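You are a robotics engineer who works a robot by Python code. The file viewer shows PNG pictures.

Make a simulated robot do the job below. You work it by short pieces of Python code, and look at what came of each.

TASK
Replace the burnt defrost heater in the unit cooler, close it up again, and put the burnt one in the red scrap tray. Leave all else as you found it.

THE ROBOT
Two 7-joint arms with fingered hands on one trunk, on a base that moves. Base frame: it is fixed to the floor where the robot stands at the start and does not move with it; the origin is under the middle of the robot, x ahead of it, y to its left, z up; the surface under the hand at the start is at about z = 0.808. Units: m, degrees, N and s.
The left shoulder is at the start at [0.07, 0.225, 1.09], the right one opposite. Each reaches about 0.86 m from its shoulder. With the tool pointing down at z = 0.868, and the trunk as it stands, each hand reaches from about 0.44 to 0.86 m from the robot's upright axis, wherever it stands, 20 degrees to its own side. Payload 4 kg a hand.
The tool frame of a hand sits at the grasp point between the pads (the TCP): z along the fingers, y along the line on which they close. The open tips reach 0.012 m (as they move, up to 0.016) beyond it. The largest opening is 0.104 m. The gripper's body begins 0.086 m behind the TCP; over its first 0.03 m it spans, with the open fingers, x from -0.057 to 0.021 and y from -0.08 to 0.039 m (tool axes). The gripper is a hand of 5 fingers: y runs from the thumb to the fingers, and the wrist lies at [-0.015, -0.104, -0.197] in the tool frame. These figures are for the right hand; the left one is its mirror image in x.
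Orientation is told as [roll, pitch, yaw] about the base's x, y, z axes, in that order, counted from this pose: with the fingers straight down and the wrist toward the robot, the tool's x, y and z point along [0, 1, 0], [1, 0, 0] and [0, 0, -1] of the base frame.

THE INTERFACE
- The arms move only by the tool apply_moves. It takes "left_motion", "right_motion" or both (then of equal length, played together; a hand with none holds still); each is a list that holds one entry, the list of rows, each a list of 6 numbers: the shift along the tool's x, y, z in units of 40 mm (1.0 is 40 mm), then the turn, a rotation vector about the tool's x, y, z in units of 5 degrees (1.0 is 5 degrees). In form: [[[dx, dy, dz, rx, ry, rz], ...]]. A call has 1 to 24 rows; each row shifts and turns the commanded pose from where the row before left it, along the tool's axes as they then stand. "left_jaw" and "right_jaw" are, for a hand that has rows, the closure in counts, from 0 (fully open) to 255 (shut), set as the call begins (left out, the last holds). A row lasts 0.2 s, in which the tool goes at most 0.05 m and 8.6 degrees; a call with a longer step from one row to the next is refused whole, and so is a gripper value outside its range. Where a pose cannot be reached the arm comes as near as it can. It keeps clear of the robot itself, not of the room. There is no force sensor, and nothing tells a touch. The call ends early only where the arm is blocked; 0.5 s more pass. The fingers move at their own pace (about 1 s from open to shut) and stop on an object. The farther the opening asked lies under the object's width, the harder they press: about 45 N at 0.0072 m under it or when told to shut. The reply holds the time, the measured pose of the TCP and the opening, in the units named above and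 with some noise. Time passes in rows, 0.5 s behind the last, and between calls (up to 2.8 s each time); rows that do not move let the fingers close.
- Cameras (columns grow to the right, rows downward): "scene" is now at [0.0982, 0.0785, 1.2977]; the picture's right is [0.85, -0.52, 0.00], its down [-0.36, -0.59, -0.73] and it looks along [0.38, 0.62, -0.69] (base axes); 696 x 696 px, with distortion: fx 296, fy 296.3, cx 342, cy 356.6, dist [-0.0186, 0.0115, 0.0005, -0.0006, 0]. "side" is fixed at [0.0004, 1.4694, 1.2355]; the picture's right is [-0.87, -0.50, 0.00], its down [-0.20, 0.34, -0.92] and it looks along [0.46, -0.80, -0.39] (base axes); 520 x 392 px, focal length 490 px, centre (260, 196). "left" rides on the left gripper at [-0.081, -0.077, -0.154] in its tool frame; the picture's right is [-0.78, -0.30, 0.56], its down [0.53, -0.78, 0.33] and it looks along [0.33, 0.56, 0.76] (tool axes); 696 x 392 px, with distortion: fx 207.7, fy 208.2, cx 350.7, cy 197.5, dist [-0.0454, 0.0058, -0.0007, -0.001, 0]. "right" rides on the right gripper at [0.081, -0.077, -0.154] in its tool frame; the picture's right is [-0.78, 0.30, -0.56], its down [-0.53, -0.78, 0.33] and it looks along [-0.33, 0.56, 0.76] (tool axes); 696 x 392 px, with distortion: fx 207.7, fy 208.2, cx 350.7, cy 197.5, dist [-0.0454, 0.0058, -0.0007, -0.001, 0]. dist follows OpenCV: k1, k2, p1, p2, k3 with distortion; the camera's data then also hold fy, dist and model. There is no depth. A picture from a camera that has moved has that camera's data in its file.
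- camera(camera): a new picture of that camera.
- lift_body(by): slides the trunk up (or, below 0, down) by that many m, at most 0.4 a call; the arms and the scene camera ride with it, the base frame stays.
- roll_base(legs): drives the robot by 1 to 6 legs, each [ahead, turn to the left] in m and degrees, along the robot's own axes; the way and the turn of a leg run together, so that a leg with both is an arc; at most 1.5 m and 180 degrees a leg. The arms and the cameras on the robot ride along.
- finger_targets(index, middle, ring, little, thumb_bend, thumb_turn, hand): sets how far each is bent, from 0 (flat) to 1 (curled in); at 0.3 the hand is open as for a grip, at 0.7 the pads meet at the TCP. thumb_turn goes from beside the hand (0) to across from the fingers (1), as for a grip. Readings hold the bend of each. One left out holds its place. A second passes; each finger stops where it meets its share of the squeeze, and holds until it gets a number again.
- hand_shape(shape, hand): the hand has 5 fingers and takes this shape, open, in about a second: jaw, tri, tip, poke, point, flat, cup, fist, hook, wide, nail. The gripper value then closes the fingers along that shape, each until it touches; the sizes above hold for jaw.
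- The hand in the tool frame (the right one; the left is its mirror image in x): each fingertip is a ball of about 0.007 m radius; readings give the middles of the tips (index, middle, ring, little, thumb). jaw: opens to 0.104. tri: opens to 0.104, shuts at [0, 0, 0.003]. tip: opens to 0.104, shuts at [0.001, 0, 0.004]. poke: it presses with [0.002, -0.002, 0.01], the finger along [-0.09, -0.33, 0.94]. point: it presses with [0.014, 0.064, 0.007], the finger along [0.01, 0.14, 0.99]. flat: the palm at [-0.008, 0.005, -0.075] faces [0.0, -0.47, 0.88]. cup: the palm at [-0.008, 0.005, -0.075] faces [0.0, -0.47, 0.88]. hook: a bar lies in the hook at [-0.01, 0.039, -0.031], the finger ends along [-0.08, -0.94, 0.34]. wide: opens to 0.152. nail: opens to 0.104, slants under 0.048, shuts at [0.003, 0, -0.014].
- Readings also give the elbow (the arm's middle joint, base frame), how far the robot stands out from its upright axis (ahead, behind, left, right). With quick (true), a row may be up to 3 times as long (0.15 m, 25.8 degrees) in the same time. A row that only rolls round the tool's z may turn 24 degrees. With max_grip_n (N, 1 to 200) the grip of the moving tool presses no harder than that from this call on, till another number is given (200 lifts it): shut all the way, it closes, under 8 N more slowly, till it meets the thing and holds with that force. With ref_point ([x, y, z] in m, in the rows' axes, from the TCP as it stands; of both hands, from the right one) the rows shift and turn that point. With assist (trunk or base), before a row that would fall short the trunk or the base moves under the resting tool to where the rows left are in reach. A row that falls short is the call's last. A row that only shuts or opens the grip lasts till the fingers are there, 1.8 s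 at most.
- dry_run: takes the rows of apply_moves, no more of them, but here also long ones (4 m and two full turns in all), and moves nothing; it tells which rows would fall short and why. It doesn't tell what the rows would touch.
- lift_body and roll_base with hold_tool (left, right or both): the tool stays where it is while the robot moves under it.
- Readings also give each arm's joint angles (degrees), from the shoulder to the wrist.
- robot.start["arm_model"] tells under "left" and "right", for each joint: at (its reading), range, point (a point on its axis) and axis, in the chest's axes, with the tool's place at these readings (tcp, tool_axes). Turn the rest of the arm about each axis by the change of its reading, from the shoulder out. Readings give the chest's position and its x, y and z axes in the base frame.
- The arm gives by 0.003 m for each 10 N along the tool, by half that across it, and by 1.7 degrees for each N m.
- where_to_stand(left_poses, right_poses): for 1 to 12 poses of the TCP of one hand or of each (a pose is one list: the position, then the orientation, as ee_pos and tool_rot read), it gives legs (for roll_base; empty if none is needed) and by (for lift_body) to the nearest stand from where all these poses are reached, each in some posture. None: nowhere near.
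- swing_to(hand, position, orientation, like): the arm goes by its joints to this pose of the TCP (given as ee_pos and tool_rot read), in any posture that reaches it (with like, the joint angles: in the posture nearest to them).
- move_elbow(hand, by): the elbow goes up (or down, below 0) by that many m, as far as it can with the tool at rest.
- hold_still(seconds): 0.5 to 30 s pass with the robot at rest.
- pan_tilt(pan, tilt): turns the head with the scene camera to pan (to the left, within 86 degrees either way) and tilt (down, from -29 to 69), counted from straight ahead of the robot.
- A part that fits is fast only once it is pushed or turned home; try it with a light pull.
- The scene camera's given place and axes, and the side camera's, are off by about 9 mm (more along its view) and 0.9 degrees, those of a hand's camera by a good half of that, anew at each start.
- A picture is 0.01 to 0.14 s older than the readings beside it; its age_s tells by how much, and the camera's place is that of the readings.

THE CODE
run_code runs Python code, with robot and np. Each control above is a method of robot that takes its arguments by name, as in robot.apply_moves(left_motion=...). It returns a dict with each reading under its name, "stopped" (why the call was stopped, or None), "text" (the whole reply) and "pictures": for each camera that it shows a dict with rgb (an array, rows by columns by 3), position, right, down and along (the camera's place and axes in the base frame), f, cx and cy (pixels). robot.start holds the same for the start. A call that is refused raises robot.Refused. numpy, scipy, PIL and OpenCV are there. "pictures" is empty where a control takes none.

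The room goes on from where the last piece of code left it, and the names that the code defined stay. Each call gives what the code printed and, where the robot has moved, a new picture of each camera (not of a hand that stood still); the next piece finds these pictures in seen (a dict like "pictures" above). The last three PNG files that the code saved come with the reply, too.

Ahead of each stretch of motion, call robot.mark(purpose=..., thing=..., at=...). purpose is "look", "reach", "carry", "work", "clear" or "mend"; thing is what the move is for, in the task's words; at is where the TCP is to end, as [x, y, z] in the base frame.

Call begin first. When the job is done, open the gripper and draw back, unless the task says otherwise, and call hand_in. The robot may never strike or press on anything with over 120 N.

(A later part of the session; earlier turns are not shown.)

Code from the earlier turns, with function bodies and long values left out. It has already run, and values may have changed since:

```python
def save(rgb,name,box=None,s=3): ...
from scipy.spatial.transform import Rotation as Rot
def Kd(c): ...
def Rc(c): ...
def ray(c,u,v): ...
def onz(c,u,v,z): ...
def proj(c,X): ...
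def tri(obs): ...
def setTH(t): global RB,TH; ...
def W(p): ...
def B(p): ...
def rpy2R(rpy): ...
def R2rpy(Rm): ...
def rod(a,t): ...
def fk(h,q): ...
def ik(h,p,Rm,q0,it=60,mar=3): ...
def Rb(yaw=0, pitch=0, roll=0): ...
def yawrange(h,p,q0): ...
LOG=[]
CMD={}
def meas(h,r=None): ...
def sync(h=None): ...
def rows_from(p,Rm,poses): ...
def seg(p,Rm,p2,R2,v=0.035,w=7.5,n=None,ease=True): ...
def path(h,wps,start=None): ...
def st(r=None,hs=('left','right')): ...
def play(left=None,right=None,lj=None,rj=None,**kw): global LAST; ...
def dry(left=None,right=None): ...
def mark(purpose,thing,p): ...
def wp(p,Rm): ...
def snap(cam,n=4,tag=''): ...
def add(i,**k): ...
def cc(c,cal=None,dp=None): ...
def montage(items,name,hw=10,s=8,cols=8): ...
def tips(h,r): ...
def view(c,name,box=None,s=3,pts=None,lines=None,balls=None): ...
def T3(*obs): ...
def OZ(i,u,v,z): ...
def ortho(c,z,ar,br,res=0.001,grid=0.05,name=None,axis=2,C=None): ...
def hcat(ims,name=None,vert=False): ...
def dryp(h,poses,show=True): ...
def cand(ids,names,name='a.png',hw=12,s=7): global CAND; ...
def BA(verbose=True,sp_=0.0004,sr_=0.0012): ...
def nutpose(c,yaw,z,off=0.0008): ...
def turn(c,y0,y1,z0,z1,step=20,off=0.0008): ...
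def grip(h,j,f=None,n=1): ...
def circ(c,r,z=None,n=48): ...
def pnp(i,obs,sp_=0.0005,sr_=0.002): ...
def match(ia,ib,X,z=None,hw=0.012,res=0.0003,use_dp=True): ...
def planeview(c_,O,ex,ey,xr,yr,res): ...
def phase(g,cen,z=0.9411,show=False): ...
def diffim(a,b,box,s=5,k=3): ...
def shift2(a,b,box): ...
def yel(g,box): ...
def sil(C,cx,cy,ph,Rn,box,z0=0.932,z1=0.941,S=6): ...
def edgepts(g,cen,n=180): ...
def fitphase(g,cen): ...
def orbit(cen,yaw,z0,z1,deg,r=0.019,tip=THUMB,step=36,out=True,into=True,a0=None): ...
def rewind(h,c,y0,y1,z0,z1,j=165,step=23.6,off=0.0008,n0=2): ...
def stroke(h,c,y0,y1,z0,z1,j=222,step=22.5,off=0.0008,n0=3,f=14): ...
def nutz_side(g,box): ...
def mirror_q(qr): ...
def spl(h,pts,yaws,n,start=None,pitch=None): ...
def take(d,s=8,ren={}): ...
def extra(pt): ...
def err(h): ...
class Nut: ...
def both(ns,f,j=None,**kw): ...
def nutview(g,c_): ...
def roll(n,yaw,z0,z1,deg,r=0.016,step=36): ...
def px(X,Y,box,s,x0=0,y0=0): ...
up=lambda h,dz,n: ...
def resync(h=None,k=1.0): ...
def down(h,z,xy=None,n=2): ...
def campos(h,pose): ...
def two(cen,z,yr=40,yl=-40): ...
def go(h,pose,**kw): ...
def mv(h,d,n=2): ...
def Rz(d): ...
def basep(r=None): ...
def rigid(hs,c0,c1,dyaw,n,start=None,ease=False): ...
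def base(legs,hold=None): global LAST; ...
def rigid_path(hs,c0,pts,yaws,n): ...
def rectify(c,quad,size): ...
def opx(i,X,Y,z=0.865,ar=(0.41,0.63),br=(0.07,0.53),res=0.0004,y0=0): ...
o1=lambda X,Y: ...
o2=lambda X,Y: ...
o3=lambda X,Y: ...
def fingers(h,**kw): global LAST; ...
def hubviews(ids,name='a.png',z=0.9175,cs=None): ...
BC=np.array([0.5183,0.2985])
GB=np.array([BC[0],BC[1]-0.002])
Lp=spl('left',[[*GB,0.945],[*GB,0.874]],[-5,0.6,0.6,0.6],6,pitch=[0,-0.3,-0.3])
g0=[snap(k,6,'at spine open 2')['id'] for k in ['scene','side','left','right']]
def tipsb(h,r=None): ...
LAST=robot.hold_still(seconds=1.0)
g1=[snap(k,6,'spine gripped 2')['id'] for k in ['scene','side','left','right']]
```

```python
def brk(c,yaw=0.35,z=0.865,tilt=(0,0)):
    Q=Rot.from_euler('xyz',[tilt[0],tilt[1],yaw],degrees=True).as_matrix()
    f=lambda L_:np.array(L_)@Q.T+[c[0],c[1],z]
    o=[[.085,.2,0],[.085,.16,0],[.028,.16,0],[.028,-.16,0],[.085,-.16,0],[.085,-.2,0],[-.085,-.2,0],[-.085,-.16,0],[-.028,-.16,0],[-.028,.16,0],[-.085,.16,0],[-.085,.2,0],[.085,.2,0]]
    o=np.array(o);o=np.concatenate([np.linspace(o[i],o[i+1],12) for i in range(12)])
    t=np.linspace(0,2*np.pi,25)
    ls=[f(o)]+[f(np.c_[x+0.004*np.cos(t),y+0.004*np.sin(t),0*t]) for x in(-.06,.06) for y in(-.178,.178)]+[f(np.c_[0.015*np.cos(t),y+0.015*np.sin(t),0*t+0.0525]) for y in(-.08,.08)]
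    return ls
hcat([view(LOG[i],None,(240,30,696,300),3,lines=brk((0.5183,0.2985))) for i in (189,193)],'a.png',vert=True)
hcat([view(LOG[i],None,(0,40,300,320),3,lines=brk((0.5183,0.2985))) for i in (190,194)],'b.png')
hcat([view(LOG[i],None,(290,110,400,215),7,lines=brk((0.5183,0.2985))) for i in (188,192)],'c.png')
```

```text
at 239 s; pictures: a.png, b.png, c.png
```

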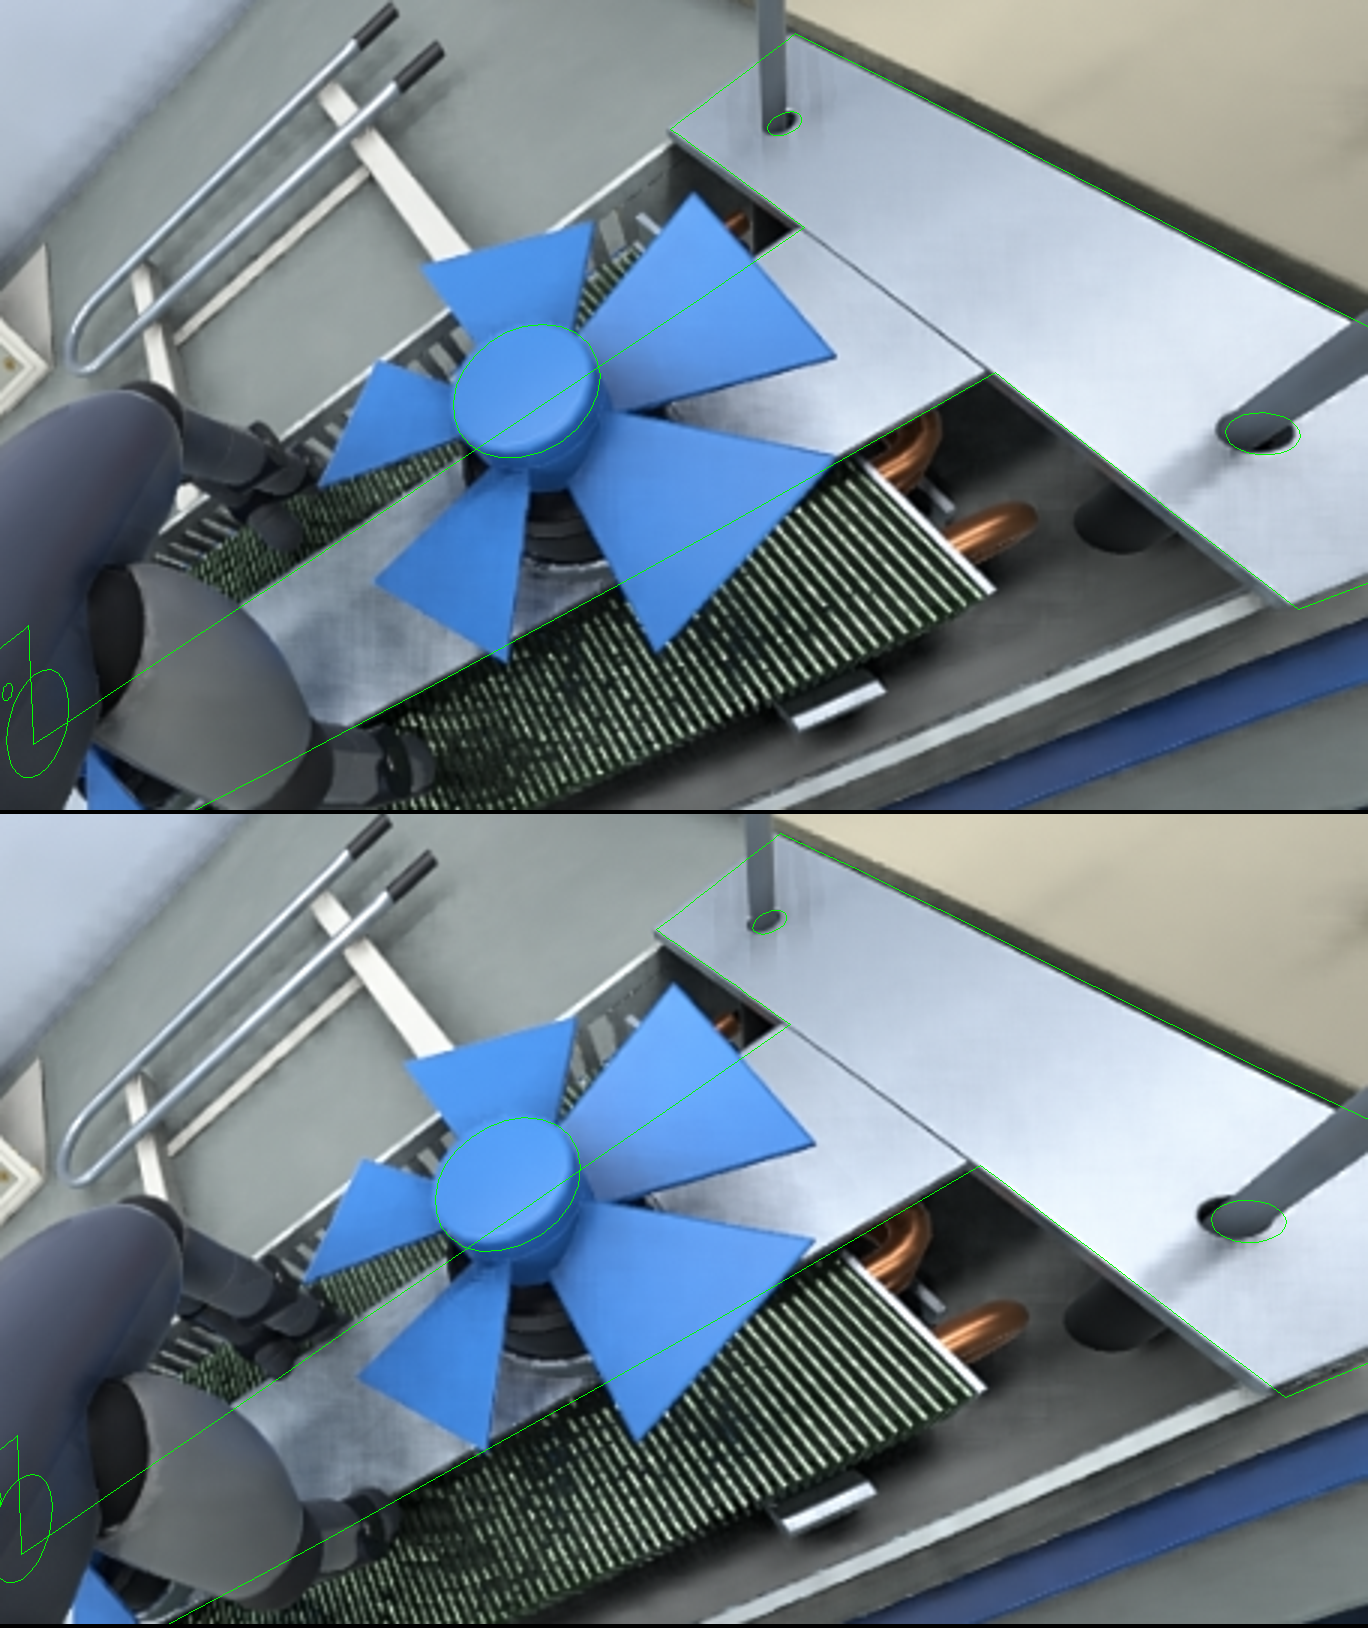

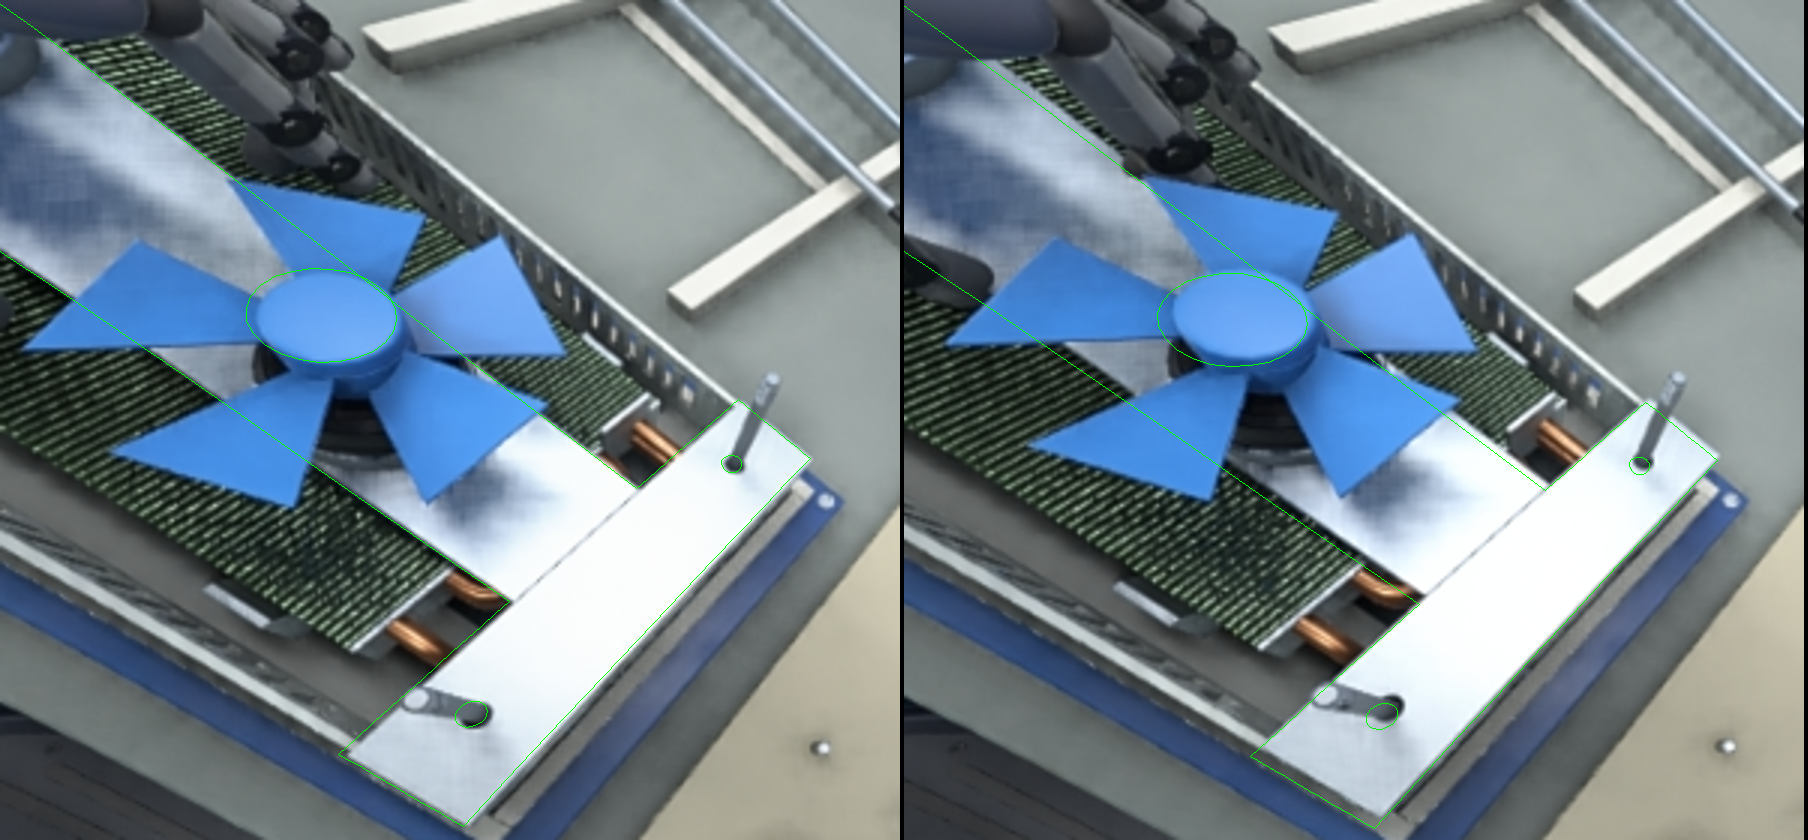

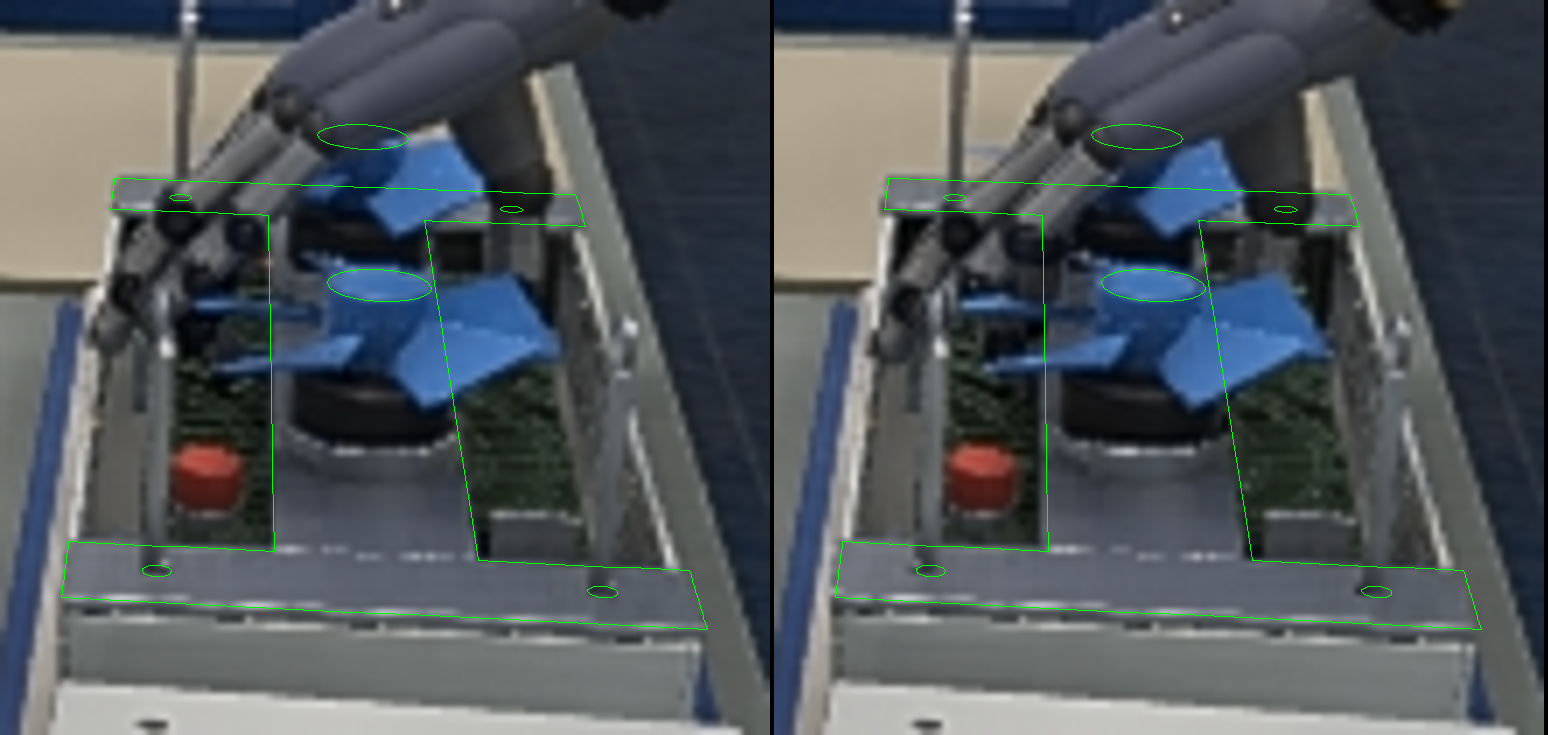

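```python
HL=np.array([0.5195,0.3785]);HR=np.array([0.5202,0.2185])
mark('mend','motor bracket',[*HL,0.893])
p=CMD['left'][0]
play(left=[CMD['left'],(p+[0,0,0.002],CMD['left'][1]),(p+[0,0,0.006],CMD['left'][1]),(p+[0,0,0.035],CMD['left'][1]),(p+[0,0.002,0.07],Rb(-2)),(p+[0,0.012,0.095],Rb(-8))],lj=0,max_grip_n=14)
LAST=robot.hand_shape(shape='wide',hand='left');LAST=robot.hand_shape(shape='wide',hand='right')
st();print(LAST['left_fingertips'],LAST['right_fingertips'])
```

```text
left p [0.5177 0.3088 0.9634] rpy [ 0.   0.3 -8.1] err mm [-0.6  0.3 -0.4] deg [ 0.   0.3 -0.1] gap 0.1522 q [77.2, 25.9, -92.6, 121.1, 39.2, -87.7, 88.6]
right p [0.5596 0.0176 0.9981] rpy [ 0.4 -0.3 10.1] err mm [-0.9 -0.3  0.6] deg [ 0.4 -0.2  0.1] gap 0.1504 q [80.2, 73.2, -87.8, 122.4, -122.7, 57.7, -132.0]
t 243.1 stopped None chest [0.0612 0.2992 1.2392] base [-0.0571, 0.2965, 23.0]
[[-0.0059, 0.0818, -0.015], [0.0118, 0.0834, -0.0131], [0.0271, 0.0837, -0.0173], [0.0454, 0.0775, -0.0375], [-0.0001, -0.0838, -0.0143]] [[0.006, 0.0814, -0.0148], [-0.0112, 0.0823, -0.0118], [-0.0294, 0.0771, -0.0125], [-0.0459, 0.0689, -0.0285], [-0.0006, -0.0827, -0.0135]]
at 243 s; pictures: scene, right, left, side
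```

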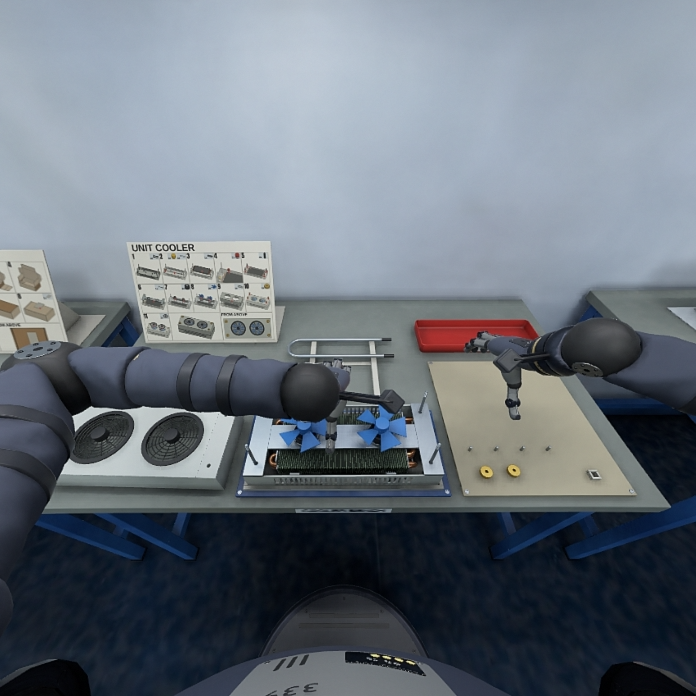

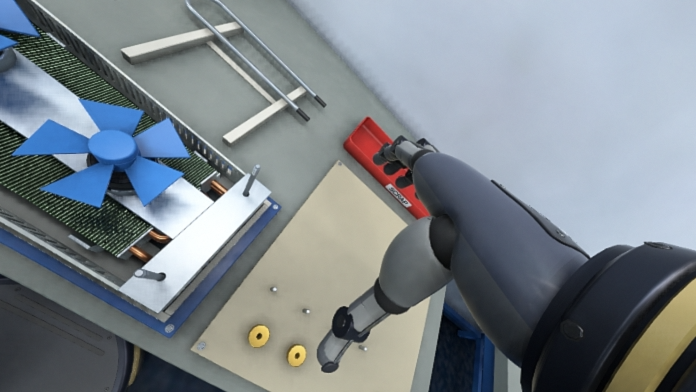

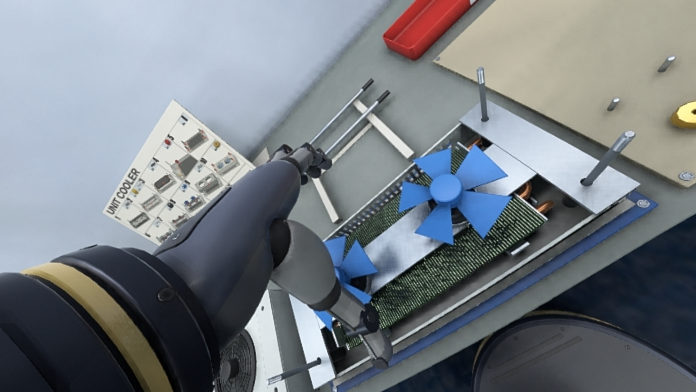

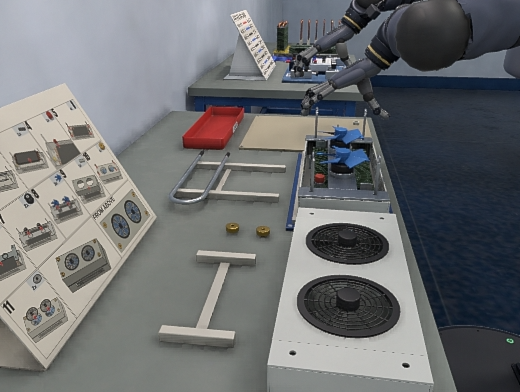

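```python
Lp=spl('left',[[0.5185,0.35,0.963],[*HL,0.955],[*HL,0.935]],[-8,-22,-35,-35],10)
Rp=spl('right',[[0.53,0.13,0.992],[0.521,0.20,0.975],[*HR,0.955],[*HR,0.935]],[10,22,28,28],10)
r=dry(left=Lp,right=Rp)
if 'every row' in r['text']:
    play(left=Lp,right=Rp,lj=50,rj=50);st();print(LAST['left_fingertips'],LAST['right_fingertips'])
    ids=[snap(k,6,'over fans')['id'] for k in ['scene','side','left','right']];print(ids)
    view(LOG[ids[1]],'b.png',(270,70,420,220),6);hcat([view(LOG[ids[2]],None,s=1.7),view(LOG[ids[3]],None,s=1.7)],'c.png',vert=True)
```

```text
every row is in reach
left fingertips at the last pose, as now bent (base frame): [[0.411, 0.527, 0.949], [0.416, 0.543, 0.947], [0.42, 0.559, 0.951], [0.418, 0.579, 0.972], [0.25, 0.569, 0.949]]
right fingertips at the last pose, as now bent (base frame): [[0.442, 0.47, 0.95], [0.455, 0.46, 0.948], [0.467, 0.447, 0.95], [0.474, 0.428, 0.964], [0.343, 0.339, 0.949]]
left p [0.5198 0.3788 0.9331] rpy [ -0.3   0.  -35.4] err mm [ 0.3  0.3 -1.9] deg [-0.2  0.2 -0.4] gap 0.1218 q [78.2, 46.6, -98.0, 123.6, 44.1, -56.0, 55.2]
right p [0.522  0.2203 0.9364] rpy [-0.1 -0.2 27.7] err mm [1.8 1.8 1.4] deg [ 0.  -0.2 -0.3] gap 0.1221 q [73.5, 44.4, -92.9, 124.5, -140.5, 64.6, -117.7]
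t 246.3 stopped None chest [0.061  0.2974 1.2381] base [-0.0571, 0.2965, 23.0]
[[-0.0057, 0.0683, -0.0024], [0.0107, 0.0675, -0.0005], [0.0272, 0.069, -0.0049], [0.043, 0.0657, -0.0253], [0.0005, -0.0697, -0.0039]] [[0.0058, 0.0677, -0.0025], [-0.0108, 0.0677, -0.0004], [-0.0272, 0.0677, -0.0051], [-0.0436, 0.0656, -0.0252], [-0.0004, -0.0683, -0.0028]]
[195, 196, 197, 198]
at 246 s; pictures: scene, right, left, side, b.png, c.png
```

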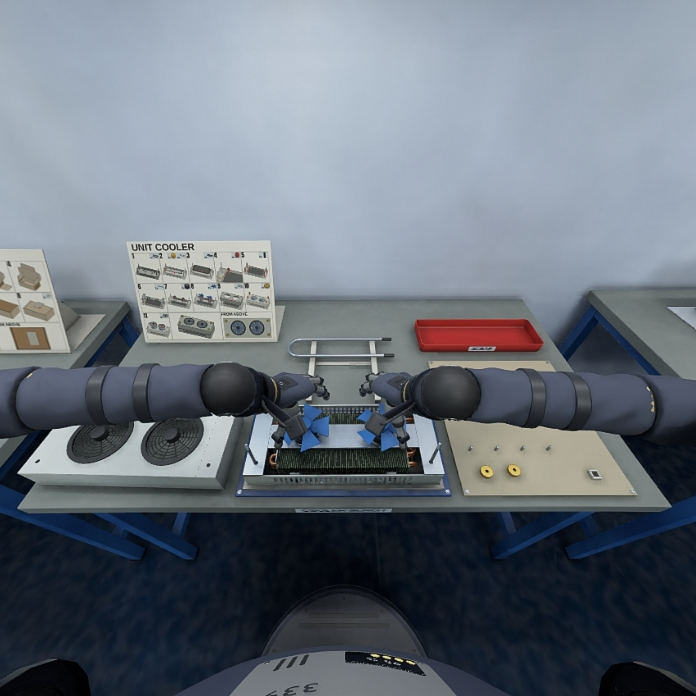

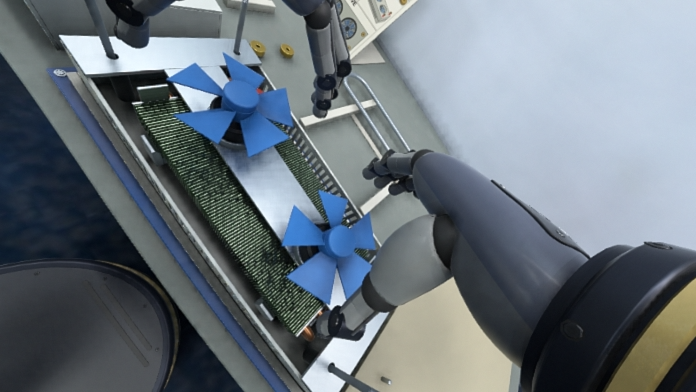

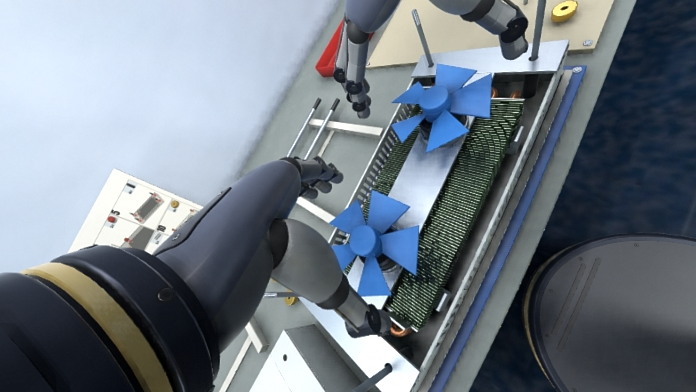

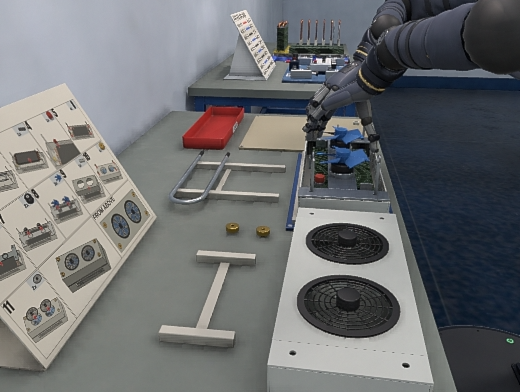

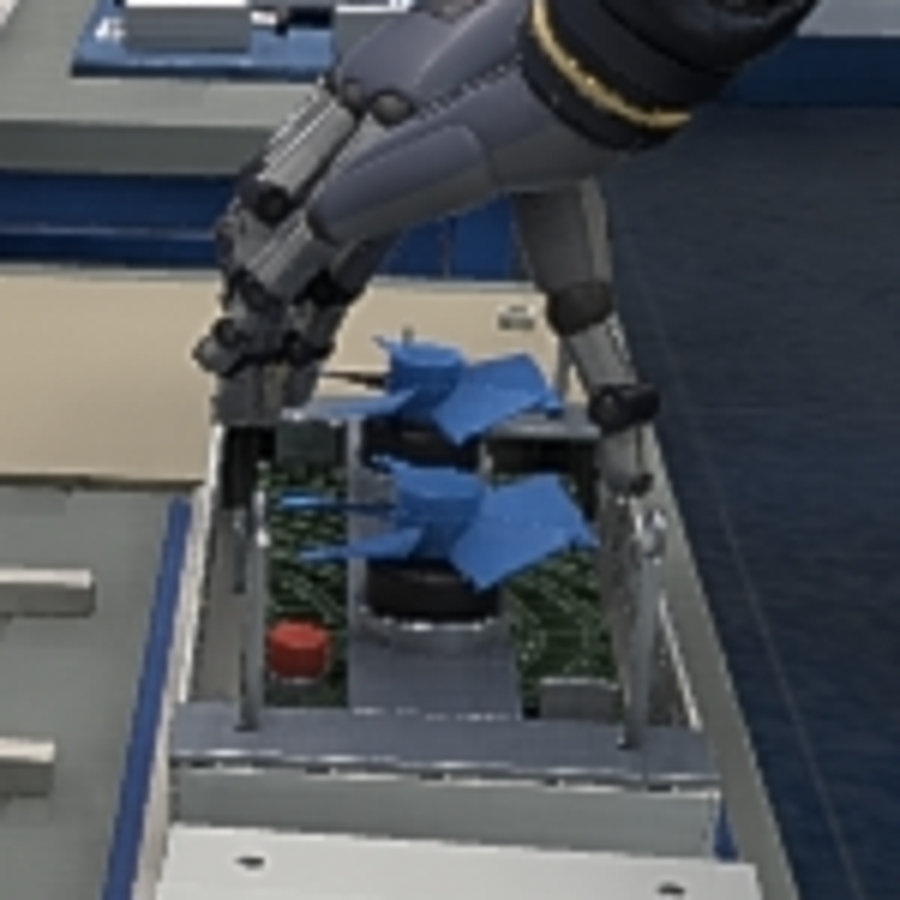

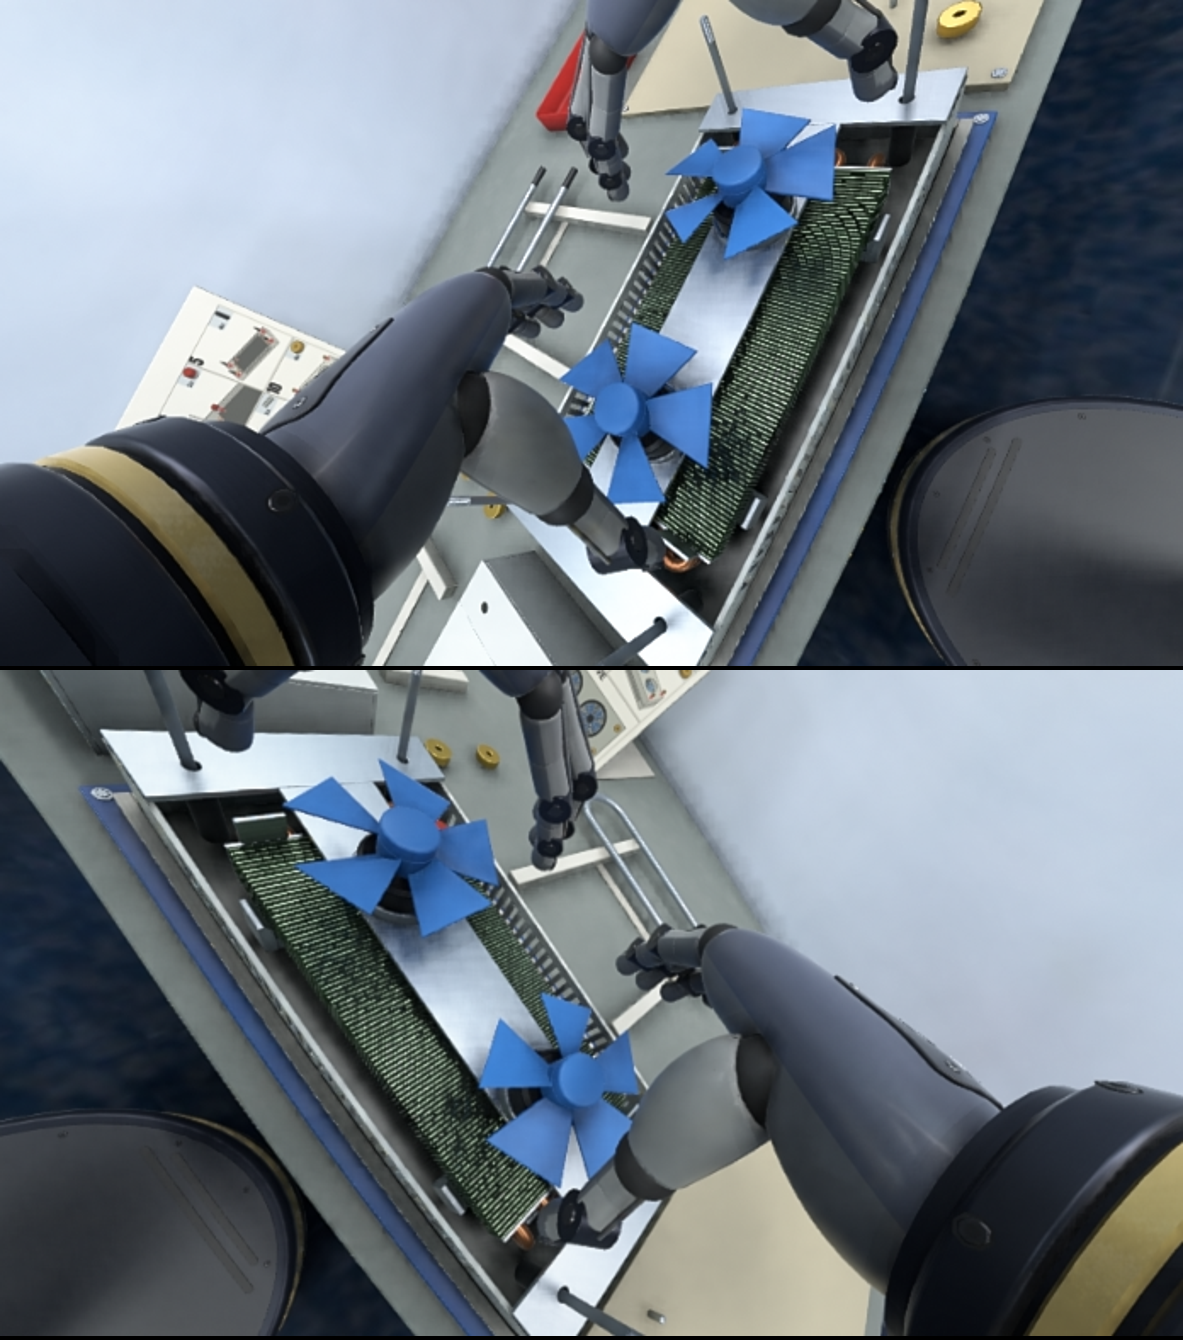

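```python
resync(k=0.8)
play(left=down('left',0.894,HL,3),right=down('right',0.894,HR,3));st()
g0=[snap(k,6,'round fans open')['id'] for k in ['scene','side','left','right']];print(g0)
play(left=[CMD['left']]*2,right=[CMD['right']]*2,lj=98,rj=98,max_grip_n=14);st();print(tipsb('left'),tipsb('right'))
g1=[snap(k,6,'fans gripped')['id'] for k in ['scene','side','left','right']];print(g1)
hcat([view(LOG[g1[2]],None,(230,0,560,392),2.5),view(LOG[g1[3]],None,(100,0,450,392),2.5)],'c.png');view(LOG[g1[1]],'b.png',(270,90,420,220),6)
```

```text
left p [0.5194 0.3786 0.8951] rpy [ -0.4   0.1 -35.5] err mm [-0.1  0.1  1.1] deg [-0.3  0.3 -0.5] gap 0.1218 q [72.8, 45.5, -99.2, 120.6, 37.8, -53.3, 56.3]
right p [0.519  0.2175 0.8952] rpy [-0.1 -0.2 27.7] err mm [-1.2 -1.   1.2] deg [ 0.  -0.2 -0.3] gap 0.1221 q [68.6, 43.8, -95.1, 121.6, -147.1, 61.3, -116.5]
t 247.4 stopped None chest [0.0611 0.2974 1.2381] base [-0.0571, 0.2965, 23.0]
[199, 200, 201, 202]
left p [0.5167 0.3786 0.8945] rpy [ -0.4   0.  -35.6] err mm [-2.8  0.1  0.5] deg [-0.3  0.2 -0.6] gap 0.102 q [72.9, 45.6, -99.3, 120.7, 38.0, -53.3, 56.1]
right p [0.5184 0.2188 0.8956] rpy [-0.1 -0.3 27.8] err mm [-1.8  0.3  1.6] deg [ 0.1 -0.3 -0.2] gap 0.101 q [68.7, 43.8, -95.0, 121.7, -147.0, 61.4, -116.5]
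t 248.7 stopped None chest [0.0591 0.2996 1.2381] base [-0.0572, 0.2965, 23.0]
[[0.5534 0.344  0.888 ]
 [0.5674 0.3548 0.89  ]
 [0.575  0.3711 0.8938]
 [0.5843 0.3829 0.9107]
 [0.4679 0.4133 0.8931]] [[0.5683 0.2521 0.8934]
 [0.569  0.2336 0.8921]
 [0.5756 0.2196 0.8961]
 [0.5826 0.2041 0.9121]
 [0.4661 0.1915 0.8936]]
[203, 204, 205, 206]
at 249 s; pictures: scene, right, left, side, c.png, b.png
```

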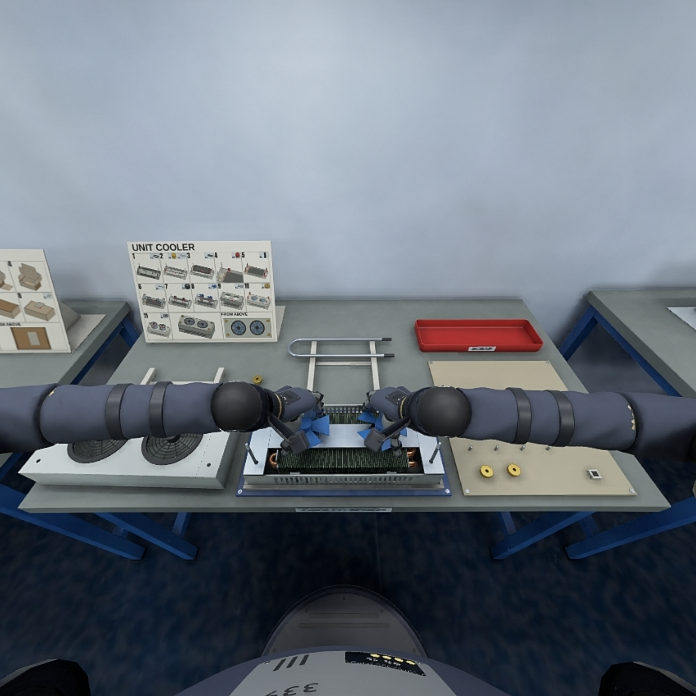

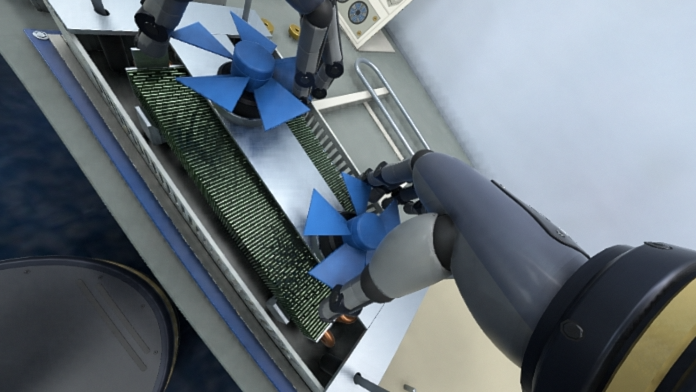

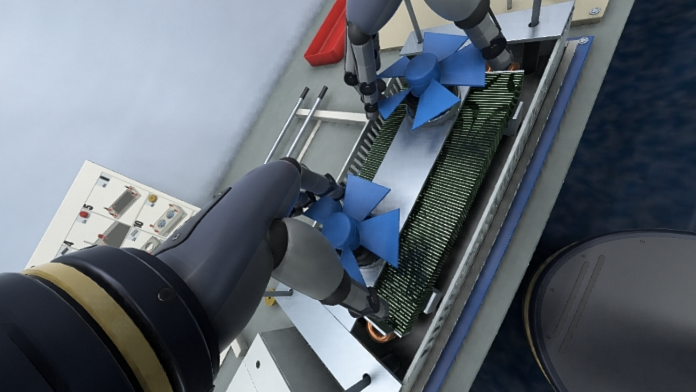

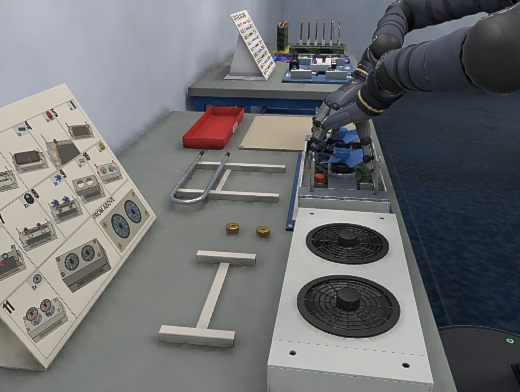

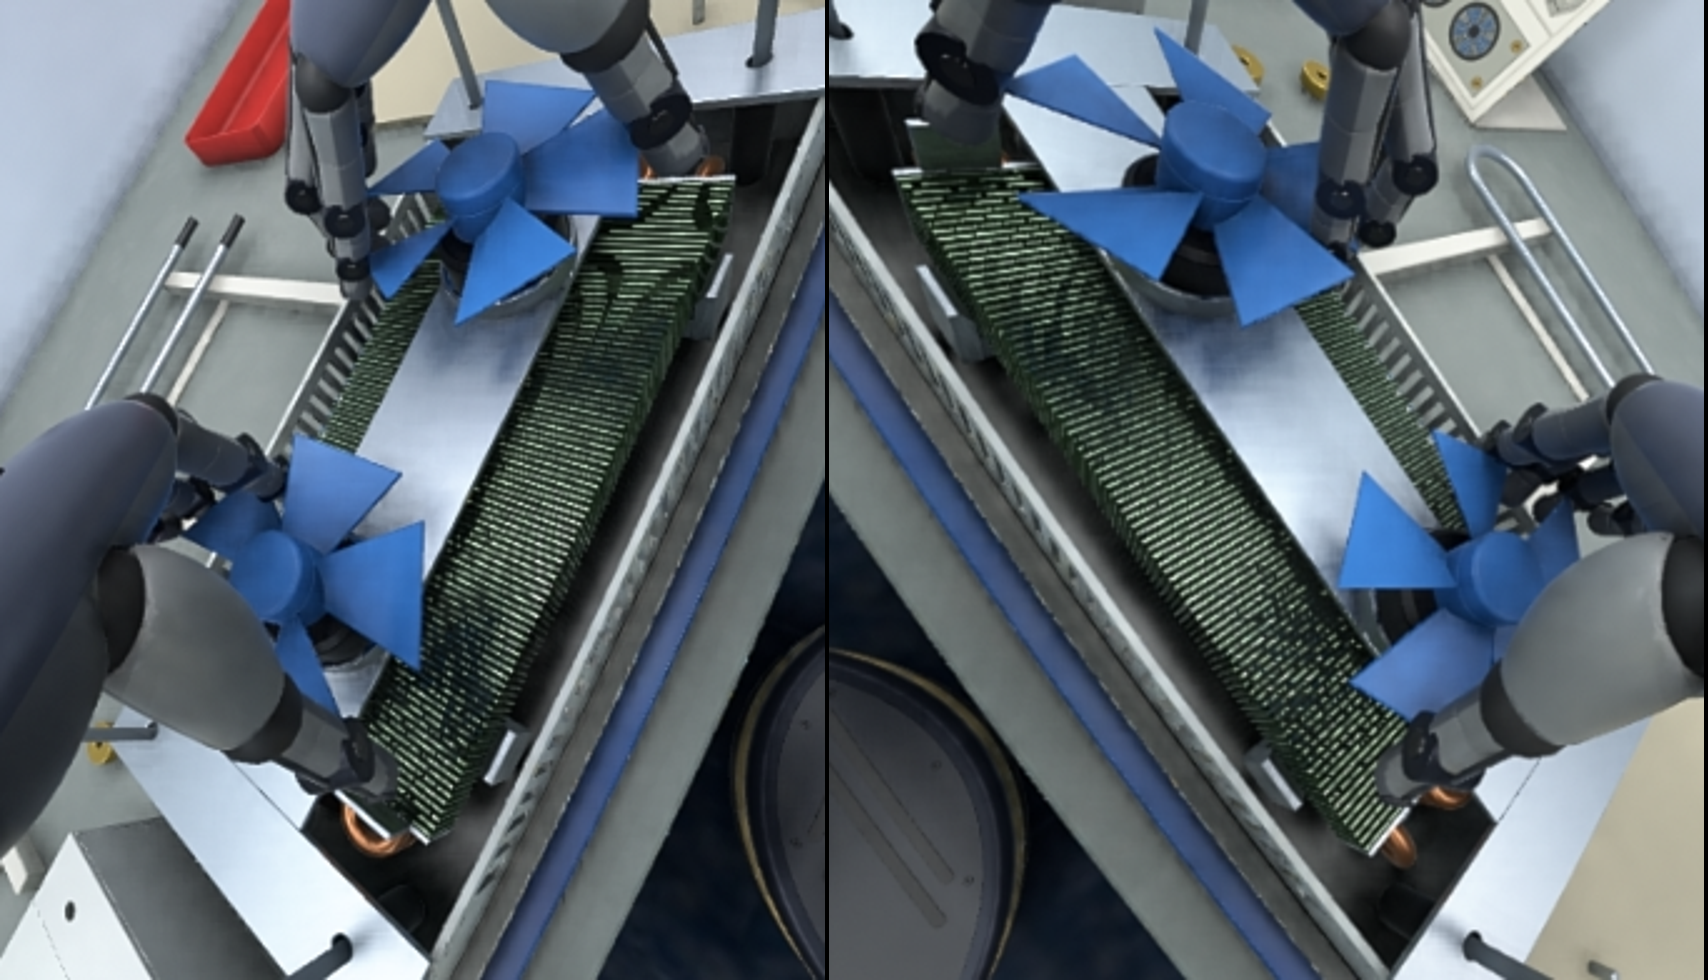

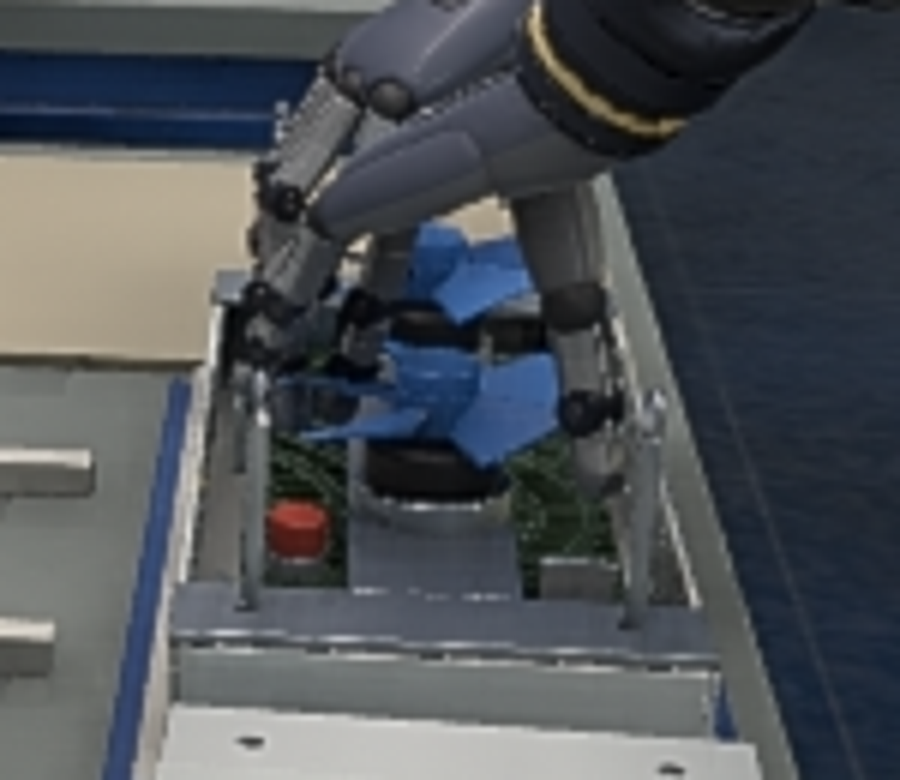

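```python
mark('carry','motor bracket',[0.715,0.3785,0.848])
dl=np.array([-0.0022,0.001,0]);dr=np.array([-0.0008,0,0])
pl,Rl=CMD['left'];pr,Rr=CMD['right']
play(left=[(pl+dl+[0,0,z],Rl) for z in (0,0.003,0.006,0.009)],right=[(pr+dr+[0,0,z],Rr) for z in (0,0.003,0.006,0.009)]);st();print(tipsb('left'),tipsb('right'))
g2=[snap(k,6,'fans +8')['id'] for k in ['scene','side','left','right']];print(g2)
hcat([view(LOG[g2[2]],None,(230,0,560,392),2.5),view(LOG[g2[3]],None,(100,0,450,392),2.5)],'c.png');hcat([view(LOG[i],None,(285,100,410,220),6) for i in (g1[1],g2[1])],'b.png')
```

```text
left p [0.5151 0.3793 0.9013] rpy [ -0.4   0.3 -35.4] err mm [-2.2 -0.2 -1.7] deg [-0.2  0.5 -0.4] gap 0.0955 q [73.5, 46.1, -98.8, 121.9, 39.1, -54.3, 56.0]
right p [0.5199 0.2187 0.9025] rpy [-0.1 -0.2 27.7] err mm [ 0.5  0.2 -0.5] deg [ 0.  -0.2 -0.3] gap 0.0962 q [69.4, 44.1, -94.6, 122.6, -145.9, 62.1, -116.7]
t 250.0 stopped None chest [0.0603 0.2981 1.2365] base [-0.0571, 0.2965, 23.0]
[[0.5458 0.3493 0.8938]
 [0.5665 0.3585 0.897 ]
 [0.5708 0.3727 0.9007]
 [0.5801 0.3855 0.9153]
 [0.4706 0.4101 0.8987]] [[0.5678 0.2527 0.9003]
 [0.5674 0.2324 0.8972]
 [0.5756 0.2165 0.9033]
 [0.5841 0.2039 0.9189]
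 [0.4694 0.1911 0.8996]]
[207, 208, 209, 210]
at 250 s; pictures: scene, right, left, side, c.png, b.png
```

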